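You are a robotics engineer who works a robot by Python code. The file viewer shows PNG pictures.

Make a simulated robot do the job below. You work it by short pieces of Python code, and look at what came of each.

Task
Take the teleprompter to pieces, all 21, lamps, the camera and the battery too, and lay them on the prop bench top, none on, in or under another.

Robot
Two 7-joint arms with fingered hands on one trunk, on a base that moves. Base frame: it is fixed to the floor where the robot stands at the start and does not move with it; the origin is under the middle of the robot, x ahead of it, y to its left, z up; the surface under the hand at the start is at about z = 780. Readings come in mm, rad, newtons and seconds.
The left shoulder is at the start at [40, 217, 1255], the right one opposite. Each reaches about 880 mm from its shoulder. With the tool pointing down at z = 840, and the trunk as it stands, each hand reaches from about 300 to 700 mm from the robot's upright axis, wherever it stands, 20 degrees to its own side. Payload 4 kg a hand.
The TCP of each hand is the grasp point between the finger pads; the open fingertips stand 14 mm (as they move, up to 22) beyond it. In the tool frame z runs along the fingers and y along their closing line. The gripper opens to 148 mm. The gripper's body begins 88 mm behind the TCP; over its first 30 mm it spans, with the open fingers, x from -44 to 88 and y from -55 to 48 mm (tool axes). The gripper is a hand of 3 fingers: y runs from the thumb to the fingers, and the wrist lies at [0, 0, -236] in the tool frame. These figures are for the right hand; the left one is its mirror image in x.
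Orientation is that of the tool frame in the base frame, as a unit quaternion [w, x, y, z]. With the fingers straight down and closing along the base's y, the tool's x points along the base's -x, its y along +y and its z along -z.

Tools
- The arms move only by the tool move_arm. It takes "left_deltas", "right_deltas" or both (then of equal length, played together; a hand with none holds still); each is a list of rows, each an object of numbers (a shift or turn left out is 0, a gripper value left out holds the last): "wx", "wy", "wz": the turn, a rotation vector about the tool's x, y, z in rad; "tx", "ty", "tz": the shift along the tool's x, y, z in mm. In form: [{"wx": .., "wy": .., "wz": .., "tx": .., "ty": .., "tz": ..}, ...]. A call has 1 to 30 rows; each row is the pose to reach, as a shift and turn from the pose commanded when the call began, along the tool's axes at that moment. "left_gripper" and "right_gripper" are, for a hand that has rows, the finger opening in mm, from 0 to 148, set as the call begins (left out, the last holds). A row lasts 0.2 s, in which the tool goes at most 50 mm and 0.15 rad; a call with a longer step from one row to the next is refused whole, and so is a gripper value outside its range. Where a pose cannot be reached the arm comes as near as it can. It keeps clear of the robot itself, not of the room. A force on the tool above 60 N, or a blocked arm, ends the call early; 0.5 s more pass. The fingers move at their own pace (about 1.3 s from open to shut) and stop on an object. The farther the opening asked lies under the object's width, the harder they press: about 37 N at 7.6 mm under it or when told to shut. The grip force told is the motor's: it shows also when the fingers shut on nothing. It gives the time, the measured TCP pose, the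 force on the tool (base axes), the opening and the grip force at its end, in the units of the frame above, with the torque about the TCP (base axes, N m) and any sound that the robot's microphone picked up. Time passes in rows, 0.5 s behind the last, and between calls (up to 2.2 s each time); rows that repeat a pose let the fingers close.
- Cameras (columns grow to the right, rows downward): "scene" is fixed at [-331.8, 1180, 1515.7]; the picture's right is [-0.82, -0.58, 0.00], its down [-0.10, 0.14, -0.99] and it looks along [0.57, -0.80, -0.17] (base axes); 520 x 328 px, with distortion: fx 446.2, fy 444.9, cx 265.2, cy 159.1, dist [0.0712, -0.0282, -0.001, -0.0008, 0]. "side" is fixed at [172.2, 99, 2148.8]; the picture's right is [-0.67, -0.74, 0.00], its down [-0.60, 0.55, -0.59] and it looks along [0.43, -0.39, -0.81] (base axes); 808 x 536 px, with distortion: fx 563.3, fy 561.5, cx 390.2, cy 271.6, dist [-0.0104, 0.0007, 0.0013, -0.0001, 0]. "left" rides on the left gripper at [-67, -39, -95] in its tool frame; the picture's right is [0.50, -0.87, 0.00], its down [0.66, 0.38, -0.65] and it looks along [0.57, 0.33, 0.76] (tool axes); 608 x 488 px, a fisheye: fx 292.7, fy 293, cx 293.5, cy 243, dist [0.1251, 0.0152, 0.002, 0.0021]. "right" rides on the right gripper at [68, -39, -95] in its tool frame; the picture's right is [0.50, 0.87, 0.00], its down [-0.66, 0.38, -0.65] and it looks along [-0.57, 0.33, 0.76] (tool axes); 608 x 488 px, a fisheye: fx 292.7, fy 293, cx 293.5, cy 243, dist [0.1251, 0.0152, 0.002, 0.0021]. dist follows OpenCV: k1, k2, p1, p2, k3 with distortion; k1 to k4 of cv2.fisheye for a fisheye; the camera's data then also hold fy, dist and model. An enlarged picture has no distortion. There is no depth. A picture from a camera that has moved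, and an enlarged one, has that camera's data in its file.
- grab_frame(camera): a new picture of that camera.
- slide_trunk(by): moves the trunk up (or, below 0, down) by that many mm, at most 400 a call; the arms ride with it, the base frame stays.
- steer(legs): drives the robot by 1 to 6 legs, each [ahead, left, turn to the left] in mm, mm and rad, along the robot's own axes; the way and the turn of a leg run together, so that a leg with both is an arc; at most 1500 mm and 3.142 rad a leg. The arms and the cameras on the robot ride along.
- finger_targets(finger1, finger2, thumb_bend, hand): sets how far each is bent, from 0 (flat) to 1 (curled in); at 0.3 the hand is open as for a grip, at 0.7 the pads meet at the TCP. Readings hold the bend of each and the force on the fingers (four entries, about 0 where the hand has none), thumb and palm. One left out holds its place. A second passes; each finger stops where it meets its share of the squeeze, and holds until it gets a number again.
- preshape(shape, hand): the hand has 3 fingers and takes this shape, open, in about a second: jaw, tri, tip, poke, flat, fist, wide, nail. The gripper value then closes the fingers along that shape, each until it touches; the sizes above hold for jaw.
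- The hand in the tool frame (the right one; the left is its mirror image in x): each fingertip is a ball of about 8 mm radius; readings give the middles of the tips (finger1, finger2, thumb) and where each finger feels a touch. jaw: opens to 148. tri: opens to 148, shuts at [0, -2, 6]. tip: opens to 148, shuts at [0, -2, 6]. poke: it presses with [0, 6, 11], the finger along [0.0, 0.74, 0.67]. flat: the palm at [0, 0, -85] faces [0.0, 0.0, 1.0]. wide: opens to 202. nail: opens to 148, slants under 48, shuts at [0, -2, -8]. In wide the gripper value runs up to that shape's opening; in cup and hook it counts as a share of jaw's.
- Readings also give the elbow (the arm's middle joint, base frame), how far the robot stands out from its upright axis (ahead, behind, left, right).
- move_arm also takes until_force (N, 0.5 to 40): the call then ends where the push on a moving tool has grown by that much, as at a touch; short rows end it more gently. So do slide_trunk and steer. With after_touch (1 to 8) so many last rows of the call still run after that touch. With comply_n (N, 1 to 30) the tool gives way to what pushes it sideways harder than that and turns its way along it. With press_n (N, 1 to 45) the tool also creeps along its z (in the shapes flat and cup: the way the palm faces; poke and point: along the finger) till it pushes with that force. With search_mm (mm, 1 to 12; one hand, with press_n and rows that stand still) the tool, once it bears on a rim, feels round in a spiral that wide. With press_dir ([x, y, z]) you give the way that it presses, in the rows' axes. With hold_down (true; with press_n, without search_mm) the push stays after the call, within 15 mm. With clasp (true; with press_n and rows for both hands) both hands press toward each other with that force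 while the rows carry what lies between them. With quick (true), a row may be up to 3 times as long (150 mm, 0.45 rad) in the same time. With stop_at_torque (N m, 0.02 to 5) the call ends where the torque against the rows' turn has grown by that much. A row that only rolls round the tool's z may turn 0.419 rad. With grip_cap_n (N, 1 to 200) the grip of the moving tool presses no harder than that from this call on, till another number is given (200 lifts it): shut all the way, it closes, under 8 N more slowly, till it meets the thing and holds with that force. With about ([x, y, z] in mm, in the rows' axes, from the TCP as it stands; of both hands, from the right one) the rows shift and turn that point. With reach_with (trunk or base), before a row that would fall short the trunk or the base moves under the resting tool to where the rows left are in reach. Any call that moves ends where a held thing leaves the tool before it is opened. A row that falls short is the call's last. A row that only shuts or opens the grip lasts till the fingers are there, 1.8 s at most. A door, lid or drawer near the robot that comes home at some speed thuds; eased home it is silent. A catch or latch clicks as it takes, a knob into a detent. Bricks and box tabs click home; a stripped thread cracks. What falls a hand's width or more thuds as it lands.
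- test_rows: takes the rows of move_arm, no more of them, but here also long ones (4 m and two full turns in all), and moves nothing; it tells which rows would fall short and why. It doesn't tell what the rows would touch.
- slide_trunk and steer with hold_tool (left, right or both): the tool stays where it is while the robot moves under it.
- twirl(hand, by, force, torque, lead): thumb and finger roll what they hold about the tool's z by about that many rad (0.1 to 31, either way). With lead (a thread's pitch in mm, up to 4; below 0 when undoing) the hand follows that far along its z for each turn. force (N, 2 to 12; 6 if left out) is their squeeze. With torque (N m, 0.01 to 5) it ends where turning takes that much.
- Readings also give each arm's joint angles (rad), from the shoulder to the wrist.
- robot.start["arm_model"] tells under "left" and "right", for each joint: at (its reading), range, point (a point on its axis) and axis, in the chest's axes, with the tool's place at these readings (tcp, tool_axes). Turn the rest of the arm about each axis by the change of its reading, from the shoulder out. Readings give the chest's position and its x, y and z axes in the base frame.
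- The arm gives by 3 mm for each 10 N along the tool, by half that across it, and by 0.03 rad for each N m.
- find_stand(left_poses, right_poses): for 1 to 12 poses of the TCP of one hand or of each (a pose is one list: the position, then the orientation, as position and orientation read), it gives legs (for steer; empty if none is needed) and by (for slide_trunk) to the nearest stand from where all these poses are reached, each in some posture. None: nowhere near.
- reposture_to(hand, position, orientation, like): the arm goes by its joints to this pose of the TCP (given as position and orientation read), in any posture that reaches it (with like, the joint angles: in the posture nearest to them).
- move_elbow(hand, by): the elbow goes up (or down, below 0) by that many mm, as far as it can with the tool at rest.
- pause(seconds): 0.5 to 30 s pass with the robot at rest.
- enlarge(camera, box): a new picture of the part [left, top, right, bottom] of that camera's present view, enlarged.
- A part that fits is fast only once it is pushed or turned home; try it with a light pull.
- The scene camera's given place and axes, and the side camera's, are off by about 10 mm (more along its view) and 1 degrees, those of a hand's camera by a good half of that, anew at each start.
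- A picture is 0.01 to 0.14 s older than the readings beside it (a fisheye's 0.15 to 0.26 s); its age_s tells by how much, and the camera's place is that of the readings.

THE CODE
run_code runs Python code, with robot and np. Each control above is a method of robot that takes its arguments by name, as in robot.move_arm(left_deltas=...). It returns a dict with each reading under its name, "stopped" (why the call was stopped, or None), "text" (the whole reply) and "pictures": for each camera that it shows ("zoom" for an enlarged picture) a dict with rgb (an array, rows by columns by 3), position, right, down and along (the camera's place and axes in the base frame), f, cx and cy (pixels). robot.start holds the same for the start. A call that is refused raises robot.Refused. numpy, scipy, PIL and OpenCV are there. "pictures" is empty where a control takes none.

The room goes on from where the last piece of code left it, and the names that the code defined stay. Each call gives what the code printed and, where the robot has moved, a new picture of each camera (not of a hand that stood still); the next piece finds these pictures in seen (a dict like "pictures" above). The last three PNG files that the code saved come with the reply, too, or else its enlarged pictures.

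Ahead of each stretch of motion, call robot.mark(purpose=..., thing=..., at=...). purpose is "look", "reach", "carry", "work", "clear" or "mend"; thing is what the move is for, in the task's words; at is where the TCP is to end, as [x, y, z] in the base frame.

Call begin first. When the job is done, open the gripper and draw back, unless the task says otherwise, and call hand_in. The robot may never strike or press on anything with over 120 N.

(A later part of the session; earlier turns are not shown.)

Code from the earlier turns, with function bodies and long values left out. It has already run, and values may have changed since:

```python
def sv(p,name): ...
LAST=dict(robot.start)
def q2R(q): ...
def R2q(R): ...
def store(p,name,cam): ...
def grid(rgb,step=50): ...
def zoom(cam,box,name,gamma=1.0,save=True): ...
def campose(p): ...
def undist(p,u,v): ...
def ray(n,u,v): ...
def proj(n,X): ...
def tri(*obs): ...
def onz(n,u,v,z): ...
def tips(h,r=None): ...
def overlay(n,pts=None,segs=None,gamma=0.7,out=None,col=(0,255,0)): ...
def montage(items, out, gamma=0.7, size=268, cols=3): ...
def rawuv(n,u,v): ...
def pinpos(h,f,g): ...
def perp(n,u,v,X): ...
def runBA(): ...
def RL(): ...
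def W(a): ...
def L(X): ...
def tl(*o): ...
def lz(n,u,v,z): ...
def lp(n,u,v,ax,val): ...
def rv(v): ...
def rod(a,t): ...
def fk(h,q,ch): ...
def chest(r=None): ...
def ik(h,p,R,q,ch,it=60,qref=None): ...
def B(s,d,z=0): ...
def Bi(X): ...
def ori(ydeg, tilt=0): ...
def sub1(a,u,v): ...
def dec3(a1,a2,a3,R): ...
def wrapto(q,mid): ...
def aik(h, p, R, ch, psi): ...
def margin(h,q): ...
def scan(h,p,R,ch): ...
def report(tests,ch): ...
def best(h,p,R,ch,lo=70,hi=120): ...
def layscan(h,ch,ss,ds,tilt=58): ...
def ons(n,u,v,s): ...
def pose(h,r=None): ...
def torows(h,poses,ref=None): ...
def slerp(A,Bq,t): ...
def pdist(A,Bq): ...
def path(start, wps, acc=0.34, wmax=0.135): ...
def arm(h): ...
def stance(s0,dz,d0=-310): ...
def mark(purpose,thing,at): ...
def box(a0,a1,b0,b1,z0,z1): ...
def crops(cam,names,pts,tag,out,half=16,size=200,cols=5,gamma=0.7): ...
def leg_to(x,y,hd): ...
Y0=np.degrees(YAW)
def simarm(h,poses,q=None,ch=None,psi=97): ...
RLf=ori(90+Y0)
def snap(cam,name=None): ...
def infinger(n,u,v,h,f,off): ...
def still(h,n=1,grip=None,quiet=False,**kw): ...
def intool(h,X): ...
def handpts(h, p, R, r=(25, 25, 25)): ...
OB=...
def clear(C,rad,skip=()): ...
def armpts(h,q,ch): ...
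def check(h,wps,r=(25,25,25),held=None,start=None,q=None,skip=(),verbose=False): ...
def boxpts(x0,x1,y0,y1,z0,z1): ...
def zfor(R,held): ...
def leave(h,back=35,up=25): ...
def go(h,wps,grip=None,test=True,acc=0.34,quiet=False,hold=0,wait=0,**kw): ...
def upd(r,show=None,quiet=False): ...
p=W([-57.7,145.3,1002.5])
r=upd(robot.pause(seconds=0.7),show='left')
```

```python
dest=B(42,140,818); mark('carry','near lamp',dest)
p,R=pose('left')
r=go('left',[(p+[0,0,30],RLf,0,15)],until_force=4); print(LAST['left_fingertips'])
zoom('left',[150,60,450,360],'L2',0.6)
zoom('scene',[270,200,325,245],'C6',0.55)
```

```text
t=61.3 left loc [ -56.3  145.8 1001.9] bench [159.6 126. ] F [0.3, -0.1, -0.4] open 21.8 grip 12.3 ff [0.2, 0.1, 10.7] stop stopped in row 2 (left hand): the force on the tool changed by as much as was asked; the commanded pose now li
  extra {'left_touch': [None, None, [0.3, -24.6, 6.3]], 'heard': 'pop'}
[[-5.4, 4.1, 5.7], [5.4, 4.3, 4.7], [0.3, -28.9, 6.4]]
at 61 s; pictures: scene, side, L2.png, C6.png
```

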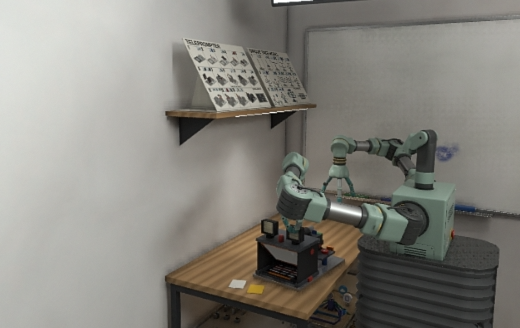

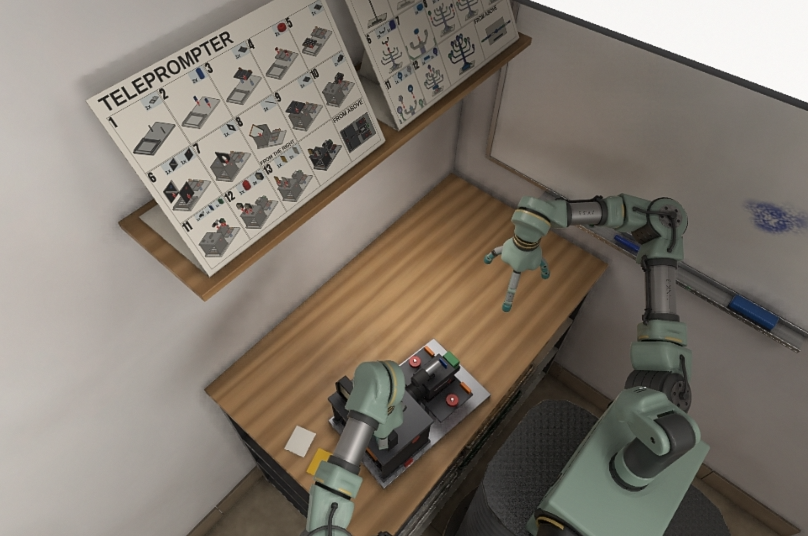

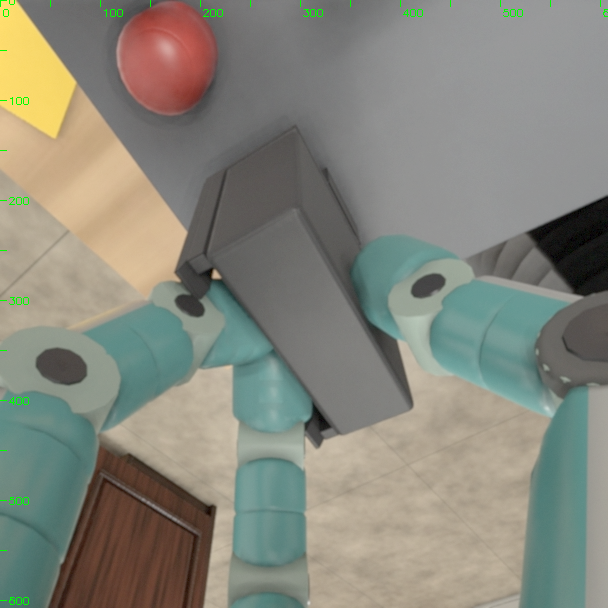

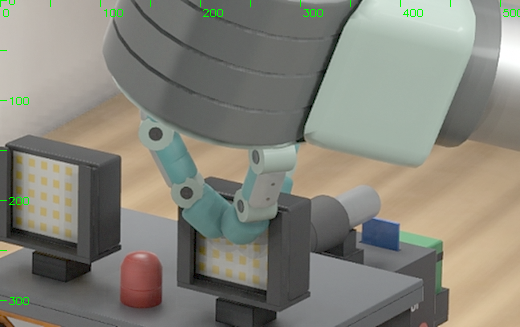

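```python
p,R=pose('left')
r=go('left',[(p+[0,0,30],RLf,0,15)],until_force=6); print(LAST['left_fingertips'])
zoom('left',[150,60,450,360],'L2',0.6)
zoom('scene',[265,195,330,250],'C6',0.55)
```

```text
t=62.9 left loc [ -56.4  146.5 1031.5] bench [158.9 126. ] F [0.1, 0.3, -1.1] open 21.8 grip 11.6 ff [0.2, 0.0, 10.6] stop None
  extra {'left_touch': [None, None, [0.5, -24.2, 6.0]]}
[[-5.4, 4.1, 5.7], [5.4, 4.3, 4.7], [0.3, -28.9, 6.4]]
at 63 s; pictures: scene, left, side, L2.png, C6.png
```

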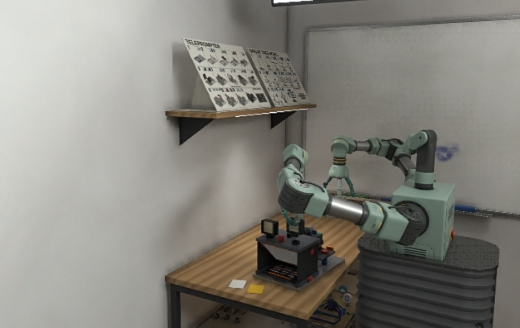

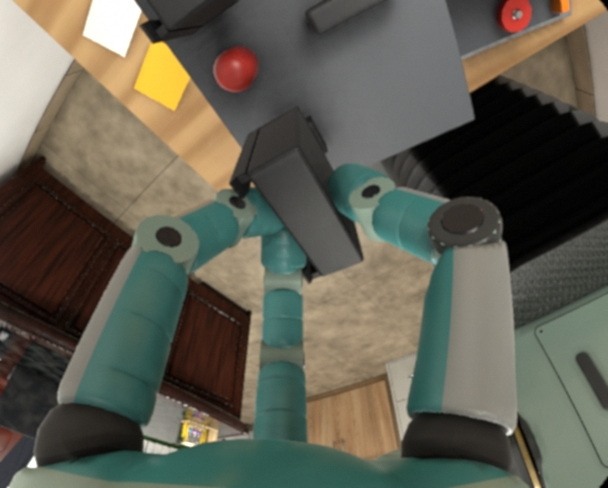

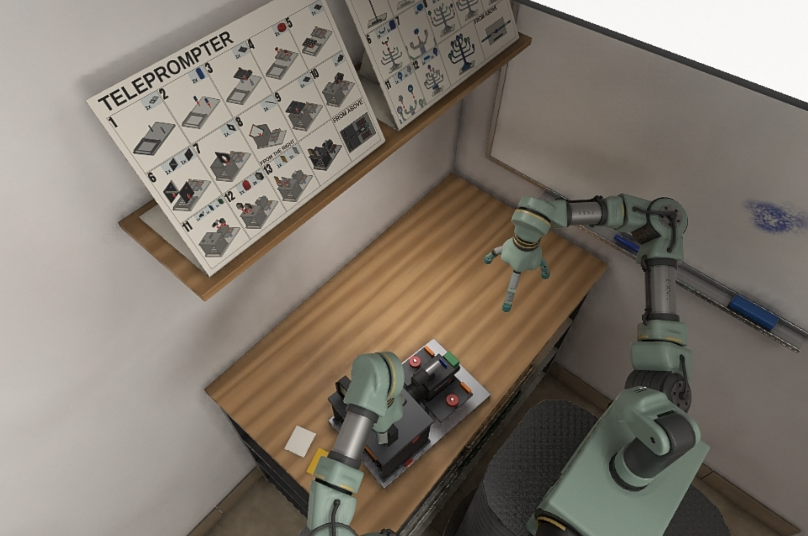

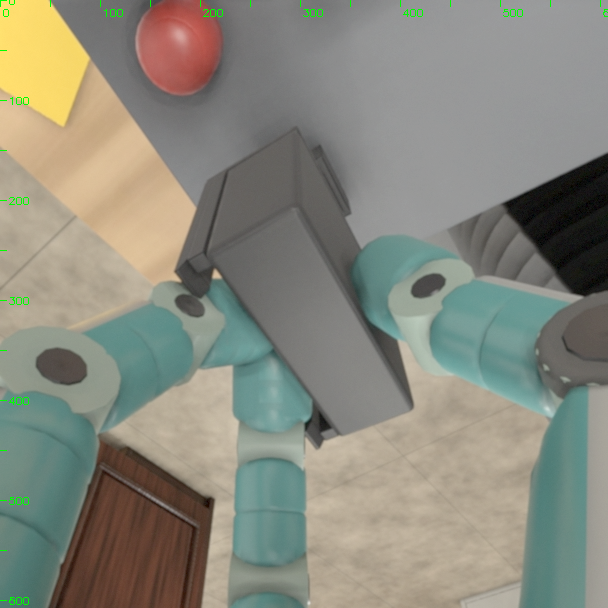

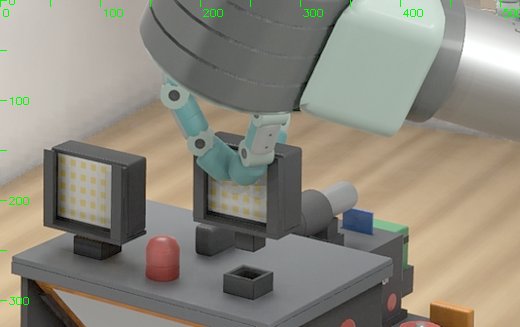

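```python
LAMP=np.vstack([boxpts(-31,31,-24,5.5,-3.5,47),boxpts(-8,8,-20,-8,47,64)])
Rl=ori(186.6-82,52); dest=B(42,143,zfor(Rl,LAMP)); print(dest[2])
wps=[(W([-60,240,1045]),RLf,60),(B(25,138,920),Rl,60),(dest+[0,0,25],Rl,15),(dest,Rl,0,10)]
_=check('left',wps,(8,8,29),LAMP,skip=('lampW',))
mark('carry','near lamp',dest)
r=go('left',wps); arm('left')
zoom('left',[150,60,450,360],'L2',0.6)
zoom('side',[250,410,400,535],'S8',0.7)
```

```text
813.270148485143
14 rows; {'hand-table': (17, 13), 'held-hood': (29, 12), 'held-base': (22, 13), 'held-tally': (26, 0), 'held-table': (0, 13)}
 unreachable 0 min margin 0.58 min|q6| 1.2 max q2 1.33 max step 0.31 end [1.14, 1.28, -1.42, 1.63, -1.1, 1.2, -1.79]
t=67.1 left loc [-56.  262.7 814.5] bench [ 44.1 143.3] F [0.5, -0.2, -0.6] open 21.7 grip 12.0 ff [0.3, 0.0, 10.4] stop None
  extra {'left_touch': [None, None, [-0.1, -23.8, 5.2]]}
left q [1.063, 1.281, -1.314, 1.649, -1.141, 1.216, -1.772] elbow [-212.6 -151.2 1026.8] tips [[-5.4, 4.1, 4.7], [5.4, 4.3, 4.7], [0.3, -28.9, 6.4]] chest z 1084.9
at 67 s; pictures: scene, left, side, L2.png, S8.png
```

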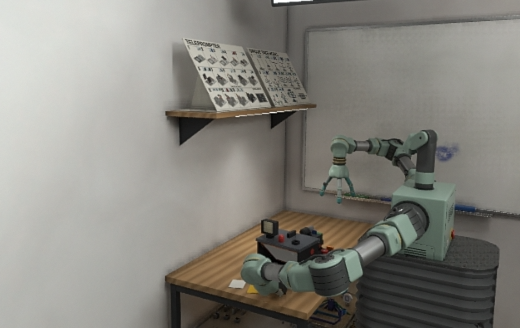

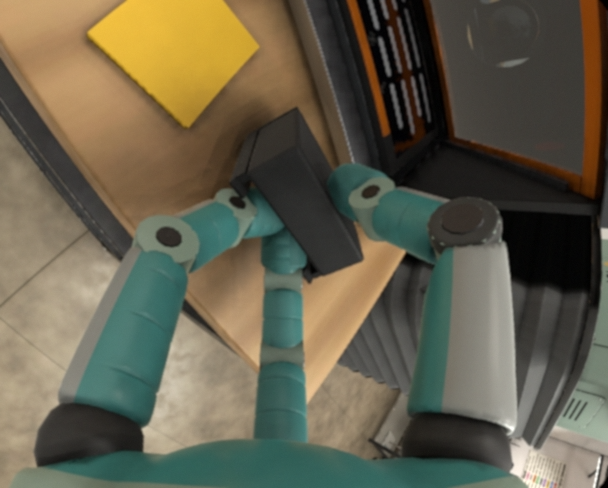

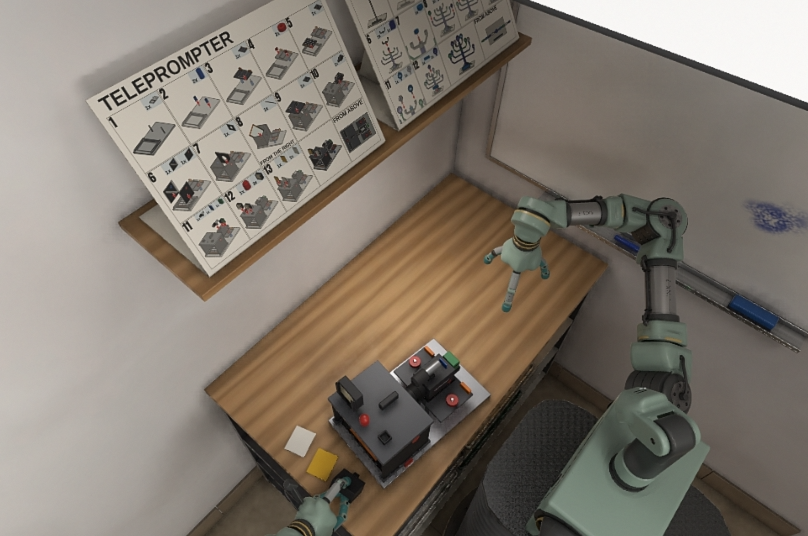

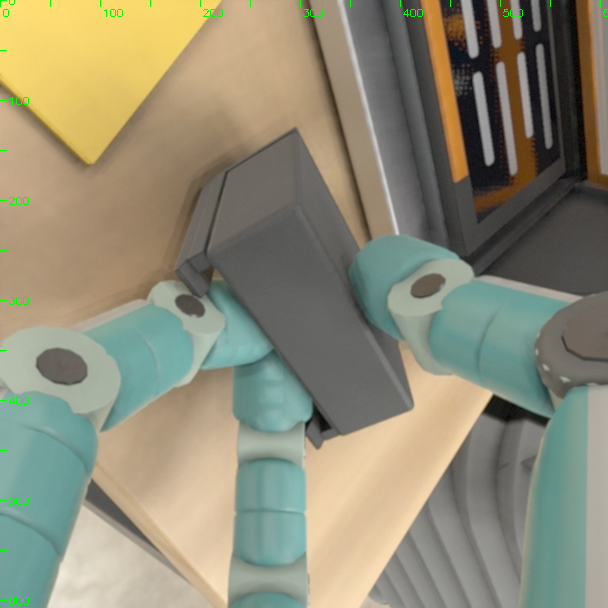

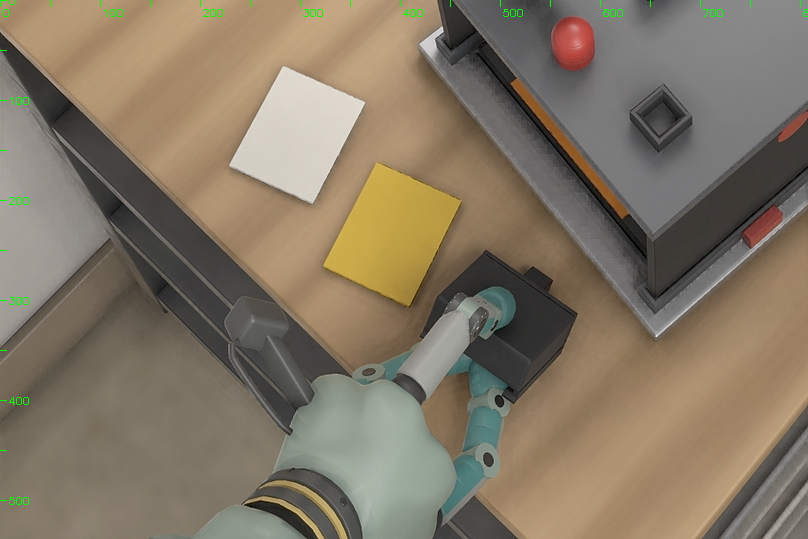

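```python
zoom('left',[330,0,608,240],'L6',0.5)
pl,Rr=leave('left',35,20); mark('clear','near lamp',pl)
r=go('left',[(pl,Rr,0,20)],grip=80,wait=5)
zoom('side',[250,410,400,535],'S8',0.7)
```

```text
t=70.8 left loc [-66.  298.1 835.8] bench [  7.6 138.5] F [-0.3, 0.2, 0.5] open 79.9 grip 0.0 ff [0.0, 0.0, 0.0] stop None
at 71 s; pictures: scene, left, side, L6.png, S8.png
```

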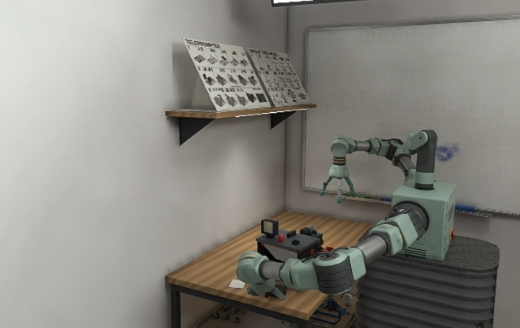

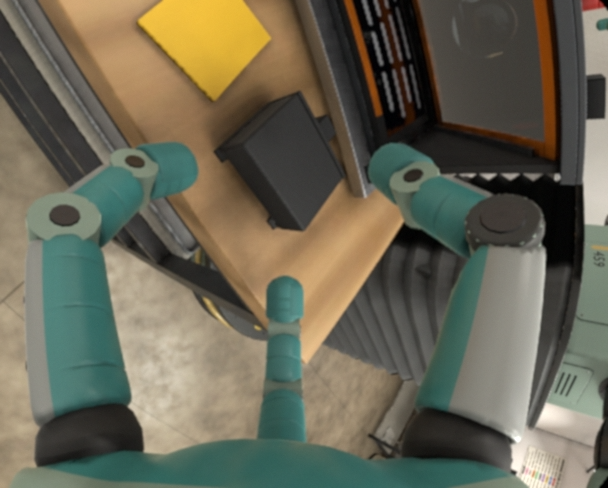

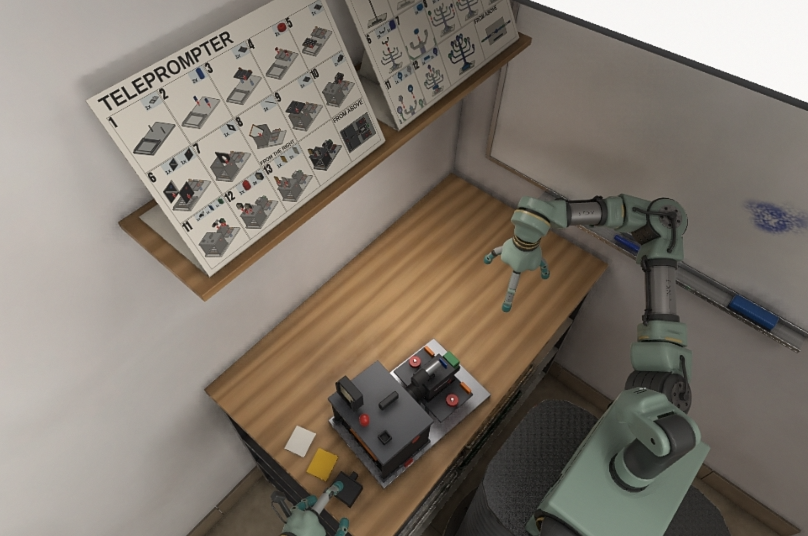

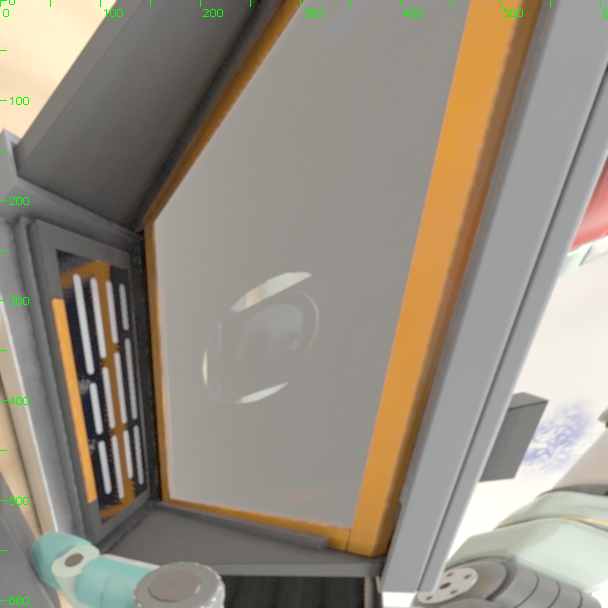

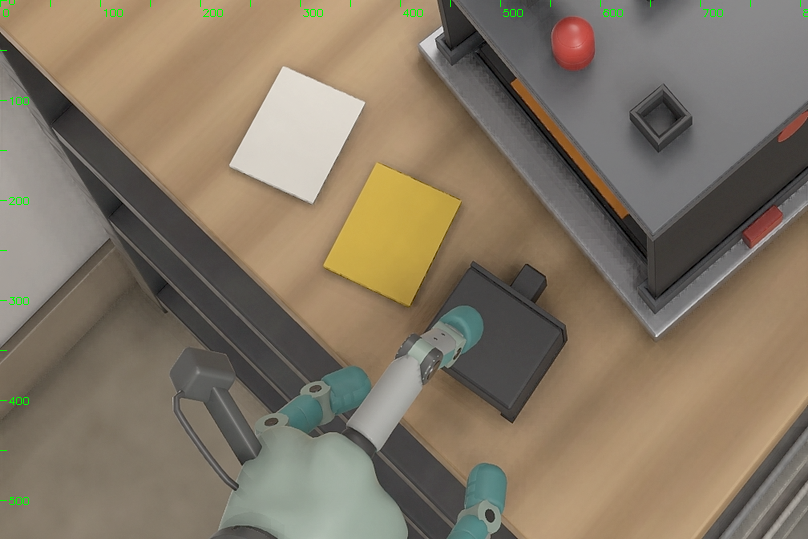

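```python
OB.pop('lampW'); OB['lampY']=(27,90,122,152,936,1006)
p=W([58,140.5,1002.5]); mark('reach','far lamp',p)
wps=[(W([10,270,1010]),ori(96,20),80),(W([58,160,1058]),RLf,25),(W([58,140.5,1034]),RLf,0,25)]
_=check('left',wps,(45,45,45))
r=go('left',wps,grip=76)
r=go('left',[(p,RLf,0,12)],until_force=3)
def close(h,cap,n=2,maxwait=5):
    r=still(h,1,0,grip_cap_n=cap)
    for i in range(maxwait):
        if LAST[h+'_gripper_force']>0.7*min(cap,37): break
        r=upd(robot.pause(seconds=0.5),show=h)
    print('  tips',LAST[h+'_fingertips']); return r
if not r['stopped']: r=close('left',14)
zoom('left',[150,60,450,360],'L2',0.6)
```

```text
11 rows; {'hand-lampY': (17, 10)}
 unreachable 0 min margin 0.63 min|q6| 1.32 max q2 1.31 max step 0.24 end [1.97, 0.47, -1.67, 1.34, -1.99, 2.16, -1.59]
t=74.4 left loc [  59.3  141.1 1032.1] bench [181.  239.7] F [-0.2, 0.4, 1.3] open 76.4 grip 0.0 ff [0.0, 0.1, 0.1] stop None
t=76.0 left loc [  57.8  140.  1002.3] bench [182.  238.1] F [0.4, -0.1, 0.5] open 76.4 grip 0.1 ff [0.0, 0.0, 0.0] stop None
t=78.6 left loc [  56.2  139.1 1002.1] bench [182.6 236.4] F [-0.24, 0.27, 0.16] open 37.2 grip 14.2 ff [4.2, 7.3, 13.1] stop None
  extra {'left_touch': [[-23.8, 12.4, -5.4], [21.9, 11.2, 3.9], [0.0, -16.8, 5.0]]}
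  tips [[-14.0, 12.3, 1.1], [21.8, 18.2, 3.9], [0.5, -22.0, 4.9]]
at 79 s; pictures: scene, left, side, L2.png
```

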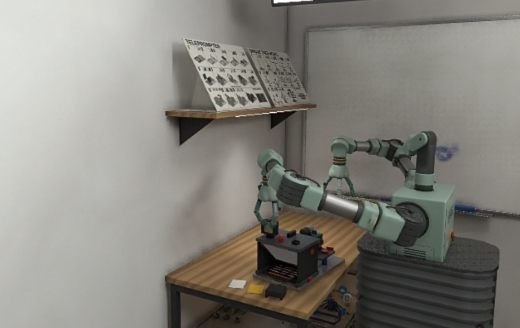

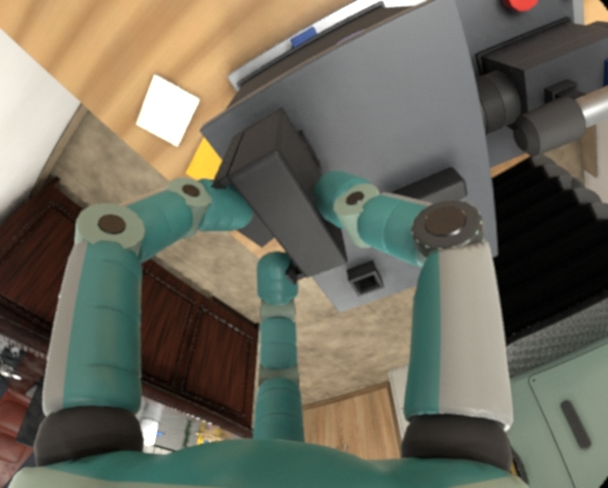

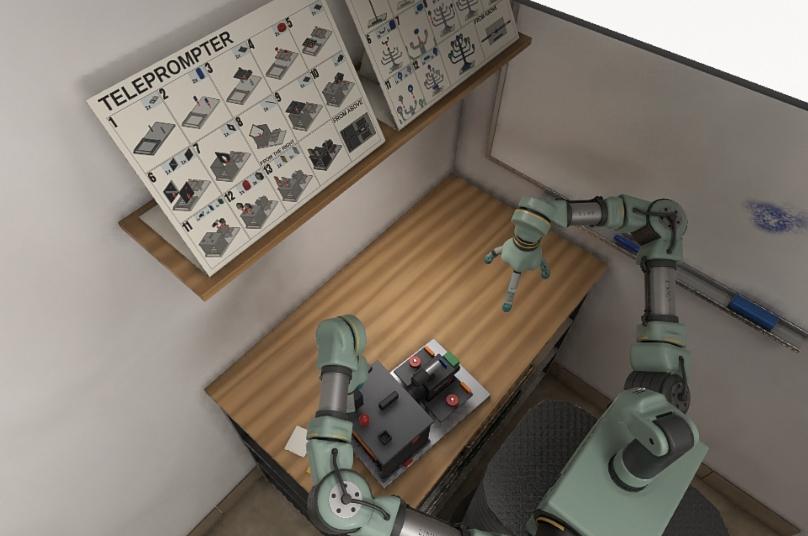

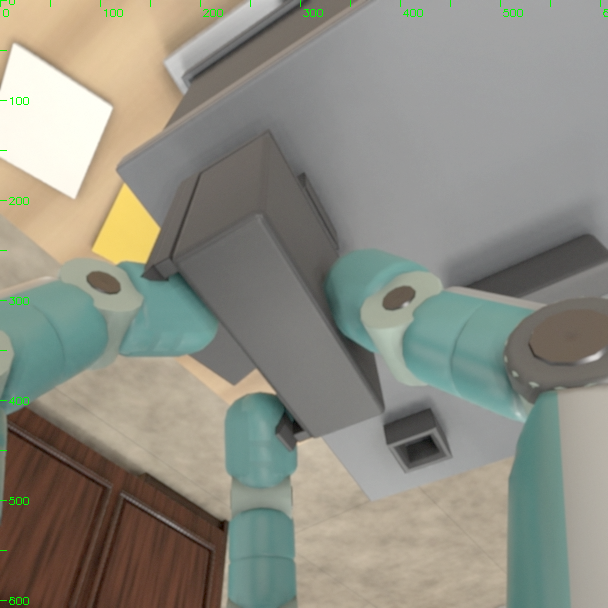

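```python
dest=B(42,55,818); mark('carry','far lamp',dest)
p,R=pose('left')
r=go('left',[(p+[0,0,32],RLf,0,12)],until_force=10); print(LAST['left_fingertips'])
zoom('left',[150,60,450,360],'L2',0.6)
zoom('scene',[245,190,320,250],'C6',0.55)
```

```text
t=80.4 left loc [  55.8  140.8 1035.1] bench [180.8 236.2] F [0.3, 0.3, -0.1] open 27.2 grip 14.3 ff [7.1, 7.4, 13.7] stop None
  extra {'left_touch': [[-12.1, 8.2, 0.7], [11.1, 7.5, 1.2], [0.2, -14.9, 7.3]], 'heard': 'pop'}
[[-10.4, 12.5, 1.0], [10.1, 11.1, 1.0], [0.1, -19.4, 6.9]]
at 80 s; pictures: scene, left, side, L2.png, C6.png
```

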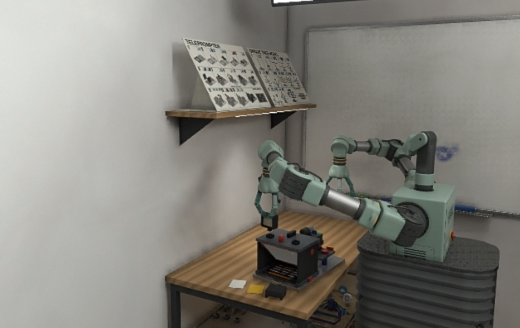

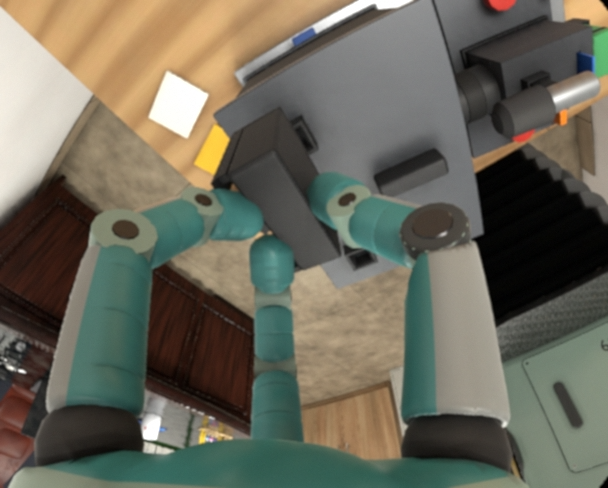

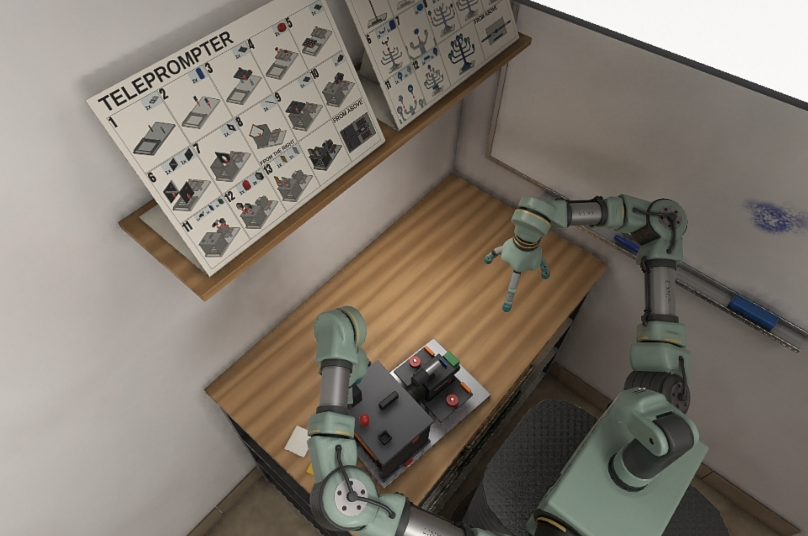

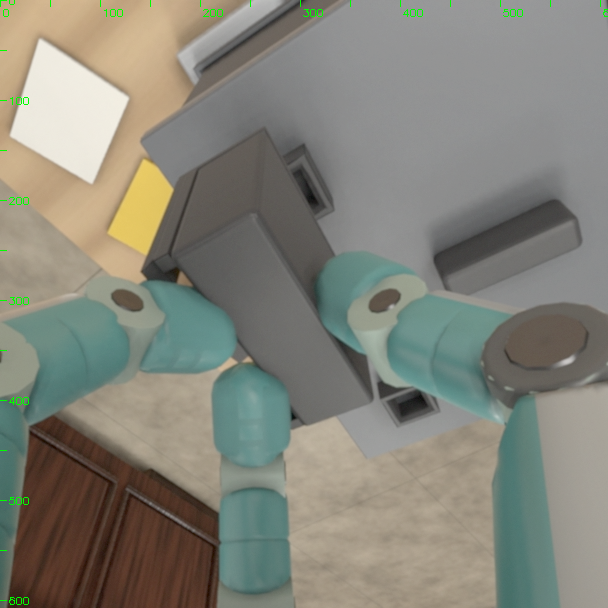

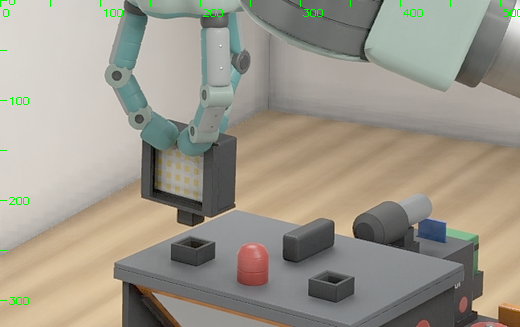

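```python
OB.pop('lampY'); OB['hood']=(-98.5,98.5,23.5,173,792,936.5); OB['sock']=(-70,70,120,143,936,949)
LAMP2=LAMP+[0,10,0]
Rl=ori(186.6-90,57); dest=B(40,58,zfor(Rl,LAMP2)); print(dest[2])
wps=[(W([20,245,1045]),RLf,70),(B(25,62,920),Rl,60),(dest+[0,0,25],Rl,15),(dest,Rl,0,10)]
_=check('left',wps,(15,15,20),LAMP2)
mark('carry','far lamp',dest)
r=go('left',wps); arm('left')
zoom('left',[150,60,450,360],'L2',0.6)
zoom('left',[330,0,608,240],'L7',0.5)
```

```text
818.5974284488603
15 rows; {'hand-table': (20, 14), 'held-base': (24, 14), 'held-tally': (26, 1), 'held-sock': (23, 0), 'held-table': (0, 14)}
 unreachable 0 min margin 0.36 min|q6| 1.34 max q2 1.47 max step 0.65 end [0.67, 1.4, -0.97, 1.78, -1.1, 1.34, -1.97]
t=83.8 left loc [-140.8  254.7  819.9] bench [39.7 58.2] F [0.9, 0.9, 3.5] open 27.4 grip 13.4 ff [6.5, 7.6, 15.9] stop None
  extra {'left_touch': [[-11.5, 6.5, 1.1], [10.0, 6.7, 1.5], [-0.2, -14.4, 6.9]]}
left q [1.157, 1.438, -1.536, 1.792, -0.967, 1.258, -2.039] elbow [-228.1 -196.3 1049.4] tips [[-10.7, 12.1, 1.1], [10.3, 12.6, 0.0], [0.1, -19.4, 6.9]] chest z 1079.2
at 84 s; pictures: scene, left, side, L2.png, L7.png
```

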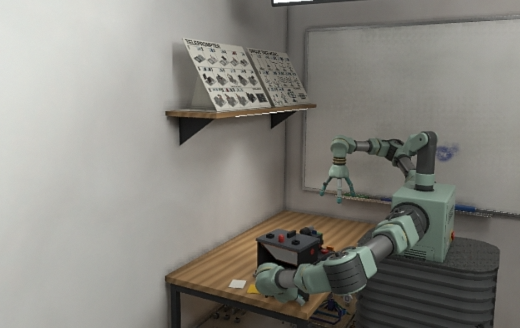

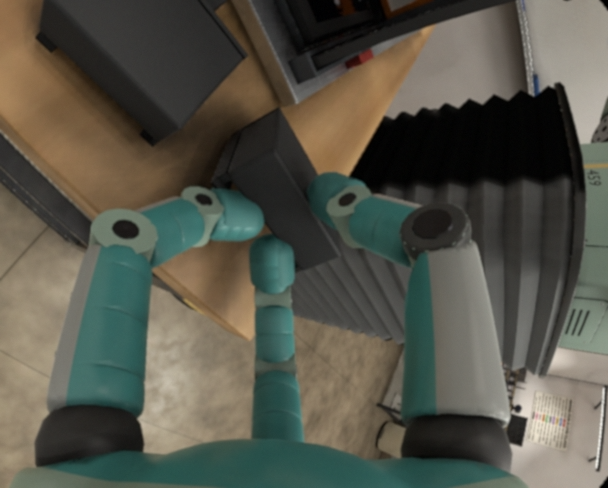

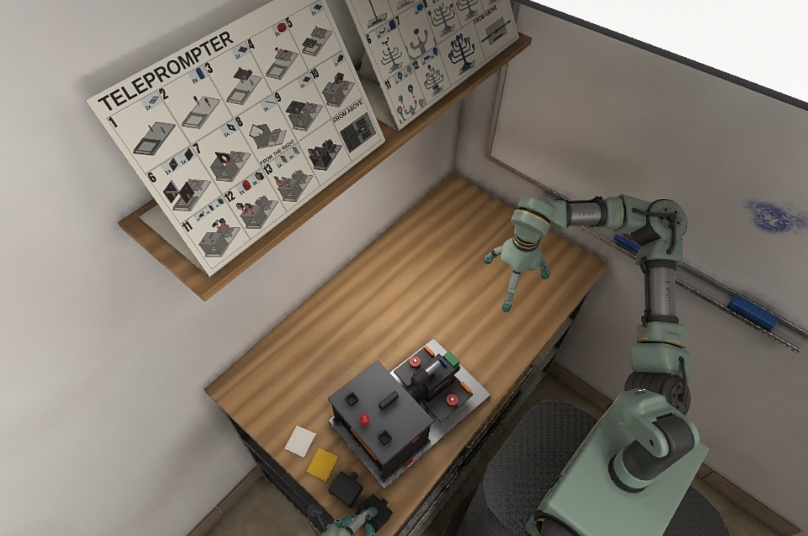

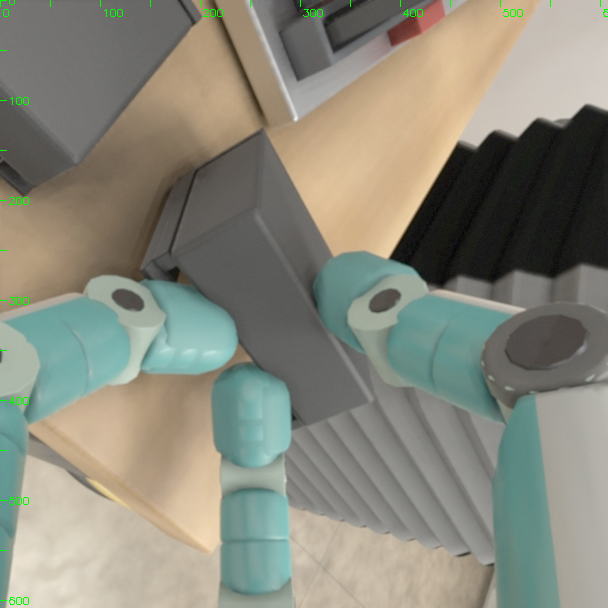

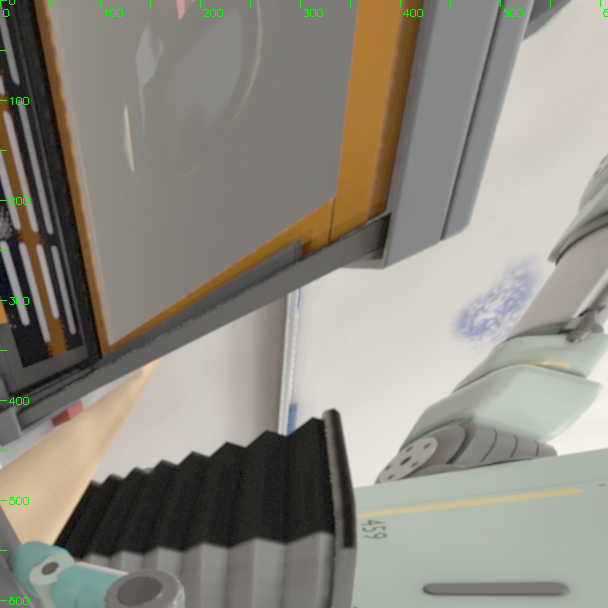

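```python
pl,Rr=leave('left',35,20); mark('clear','far lamp',pl)
r=go('left',[(pl,Rr,0,20)],grip=80,wait=5)
p=W([0.5,141.5,954.5]); mark('reach','tally lamp',p)
wps=[(W([-50,260,960]),ori(94,25),70),(W([-3,155,1015]),RLf,25),(W([0.5,141.5,995]),RLf,0,25)]
_=check('left',wps,(28,28,28))
r=go('left',wps,grip=40); arm('left')
zoom('left',[190,130,400,340],'L2',0.7,save=False)
def circ(a,b,z,r,n=24):
    t=np.linspace(0,2*np.pi,n+1); c=W(np.c_[a+r*np.cos(t),b+r*np.sin(t),np.full(n+1,z)]); return list(zip(c,c[1:]))
overlay('L2',segs=circ(.5,141.5,936.4,10.5)+circ(.5,141.5,954,10.5))
zoom('side',[250,410,400,535],'S8',0.7)
report({'left':[('t',B(170,38,798),ori(90+Y0)),('t',B(170,38,798),ori(130)),('t',B(170,38,798),ori(160))]},chest())
```

```text
t=87.7 left loc [-145.9  287.   838.9] bench [ 6.9 57.9] F [-0.7, 0.2, -0.7] open 79.9 grip 0.0 ff [0.0, 0.1, 0.0] stop None
11 rows; {'hand-handle': (27, 10), 'hand-tally': (18, 10)}
 unreachable 0 min margin 0.54 min|q6| 1.42 max q2 1.44 max step 0.45 end [1.97, 0.61, -1.68, 1.68, -1.92, 2.03, -1.33]
t=91.1 left loc [  0.7 140.8 995.4] bench [172.8 181.6] F [-0.2, -0.2, -0.2] open 40.6 grip 0.0 ff [0.0, 0.0, 0.1] stop None
left q [1.934, 0.63, -1.623, 1.712, -1.967, 2.079, -1.328] elbow [ -58.7   25.  1192.3] tips [[-23.2, 14.6, 6.5], [23.4, 14.0, 5.3], [-0.4, -27.9, 6.1]] chest z 1080.0
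l t [70, 130] 100 [1.64, 0.77, -1.84, 2.35, -2.2, 1.65, -0.62] elb [-103.   14. 1090.] r 313
l t [70, 130] 100 [1.64, 0.77, -1.84, 2.35, -2.2, 1.65, 0.11] elb [-103.   14. 1090.] r 313
l t [70, 130] 100 [1.64, 0.77, -1.84, 2.35, -2.2, 1.65, 0.63] elb [-103.   14. 1090.] r 313
at 91 s; pictures: scene, left, side, L2.png, S8.png
```

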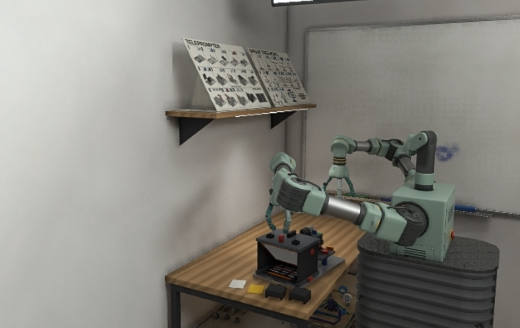

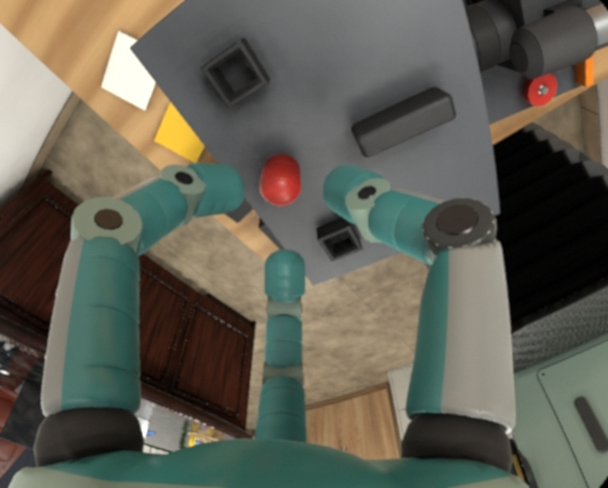

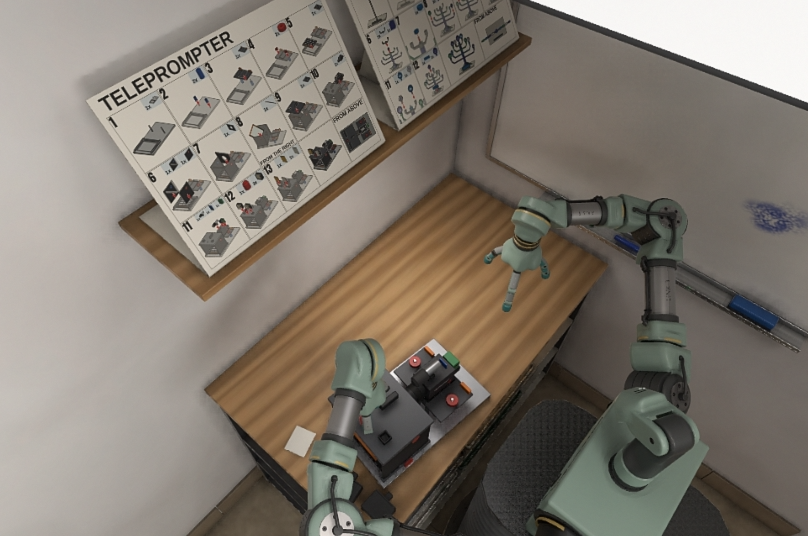

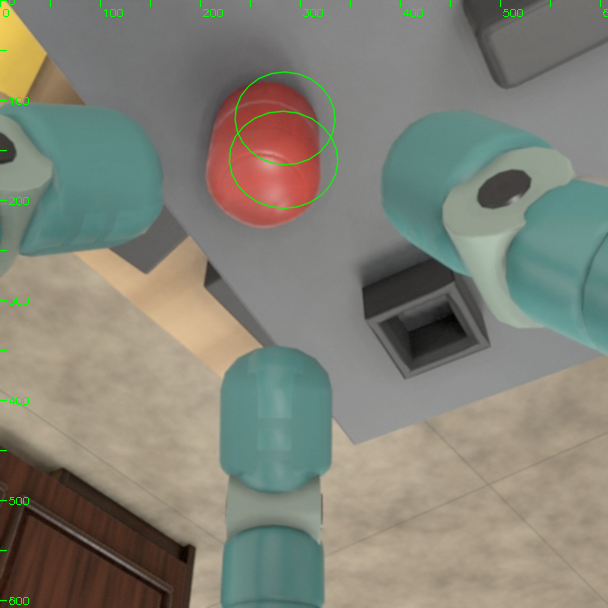

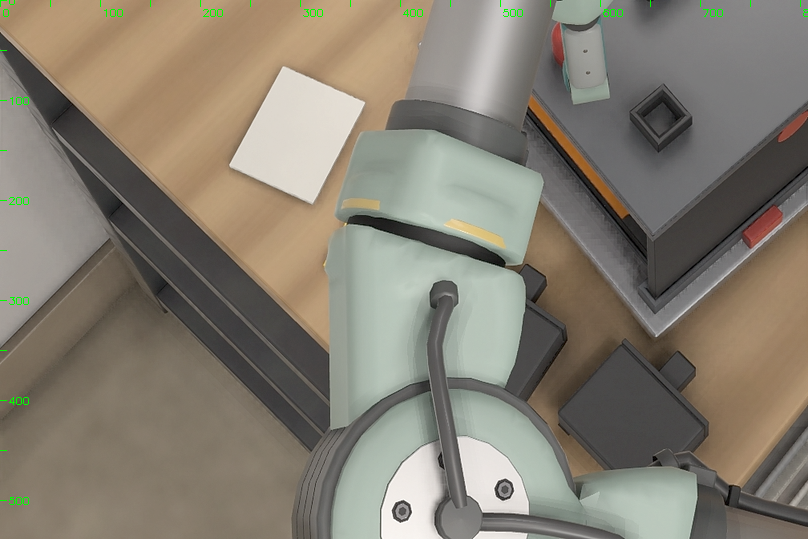

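```python
p=W([0.3,145.2,954.0]); mark('reach','tally lamp',p)
r=go('left',[(W([0.3,145.2,980]),RLf,8,15),(p,RLf,0,12)],until_force=3)
if not r['stopped']:
    r=close('left',14)
    dest=B(225,338,798); mark('carry','tally lamp',dest)
    p,R=pose('left'); zgrip=p[2]
    r=go('left',[(p+[0,0,32],RLf,0,12)],until_force=10); print(LAST['left_fingertips'])
zoom('left',[190,130,400,340],'L2',0.7)
zoom('scene',[255,200,320,250],'C6',0.55)
```

```text
t=93.3 left loc [  1.5 146.5 954.7] bench [167.4 183.3] F [0.6, 0.0, 0.6] open 40.8 grip 0.0 ff [0.0, 0.0, 0.4] stop None
  extra {'left_touch': [None, None, [3.3, -29.9, 14.9]]}
t=95.0 left loc [  1.6 146.3 954.2] bench [167.6 183.4] F [0.11, -0.27, 0.7] open 20.9 grip 13.9 ff [10.8, 10.5, 10.8] stop None
  extra {'left_touch': [[-7.8, 3.4, 4.4], [9.0, 5.6, 5.2], [0.8, -13.2, 4.6]]}
  tips [[-12.7, 7.5, 4.9], [14.5, 8.0, 4.7], [0.2, -18.1, 4.1]]
t=96.8 left loc [  1.3 144.6 984.7] bench [169.2 182.9] F [0.0, -0.9, 0.5] open 21.4 grip 14.1 ff [11.6, 11.4, 11.9] stop None
  extra {'left_touch': [[-7.6, 3.6, 5.1], [9.0, 5.4, 4.8], [1.3, -12.7, 4.7]], 'heard': 'pop'}
[[-12.7, 7.5, 4.9], [13.5, 8.4, 5.2], [-0.7, -18.8, 5.4]]
at 97 s; pictures: scene, left, side, L2.png, C6.png
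```

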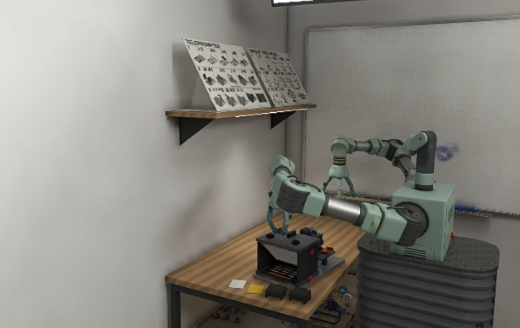

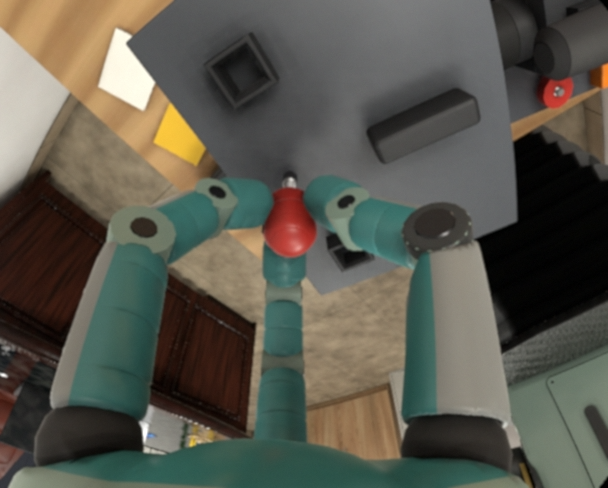

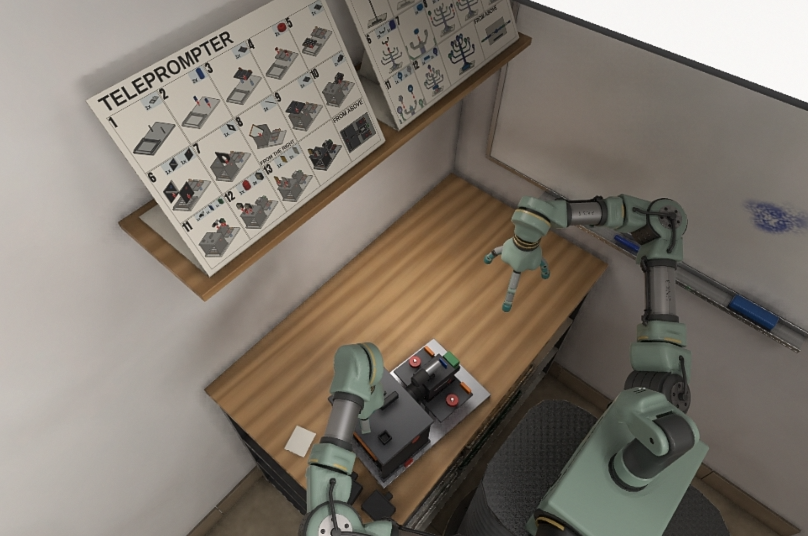

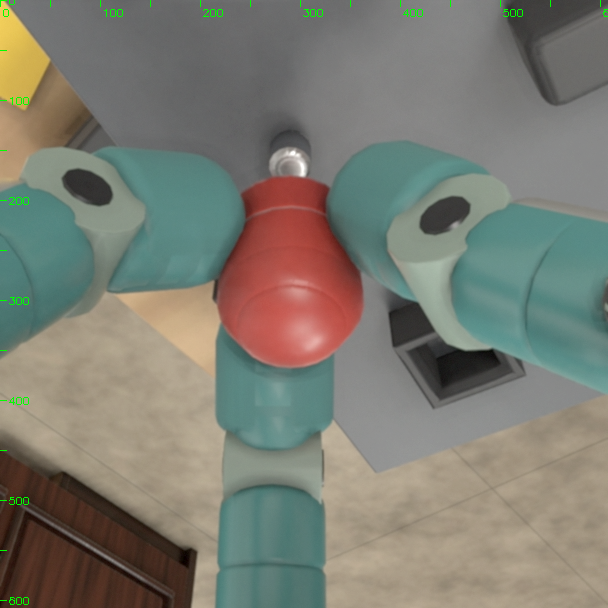

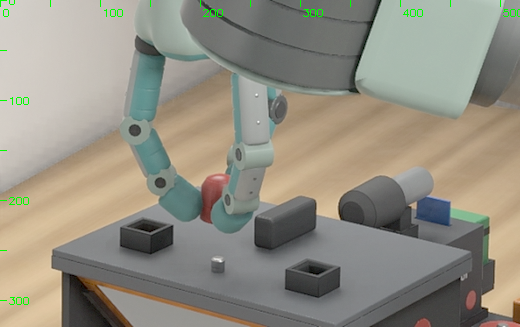

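```python
OB.pop('tally')
TAL=boxpts(-11,11,-11,11,-10,18)
Rt=ori(175); dest=B(225,340,797.5)
wps=[(B(195,250,995),ori(130),50),(B(225,340,975),Rt,45),(dest+[0,0,14],Rt,0,35)]
_=check('left',wps,(17,17,18),TAL)
r=go('left',wps); arm('left')
r=go('left',[(dest-[0,0,3],Rt,0,5)],until_force=2.5)
zoom('left',[190,130,400,340],'L2',0.7)
```

```text
18 rows; {'hand-hood': (16, 17), 'hand-handle': (27, 0), 'hand-sock': (21, 0), 'hand-table': (16, 17), 'held-sock': (18, 0), 'held-table': (14, 17)}
 unreachable 0 min margin 0.56 min|q6| 1.77 max q2 0.62 max step 0.11 end [1.56, 0.19, -1.7, 0.8, -2.03, 1.77, -0.15]
t=101.0 left loc [164.4 114.9 809. ] bench [222.2 339.9] F [0.2, 0.2, 0.2] open 21.4 grip 14.5 ff [9.7, 11.2, 13.4] stop None
  extra {'left_touch': [[-7.9, 3.4, 4.3], [10.3, 3.9, 5.3], [0.7, -13.9, 5.2]]}
left q [1.51, 0.218, -1.553, 0.852, -2.215, 1.861, -0.161] elbow [  82.    95.4 1058.4] tips [[-10.5, 5.7, 3.7], [13.7, 6.4, 5.6], [-0.7, -18.8, 5.4]] chest z 1080.7
t=102.2 left loc [166.  112.3 797.6] bench [225.1 341.1] F [-0.2, 0.7, -0.1] open 21.4 grip 13.5 ff [9.5, 11.2, 13.6] stop None
  extra {'left_touch': [[-7.6, 4.4, 4.3], [10.0, 4.1, 6.0], [1.0, -14.4, 5.0]]}
at 102 s; pictures: scene, left, side, L2.png
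```

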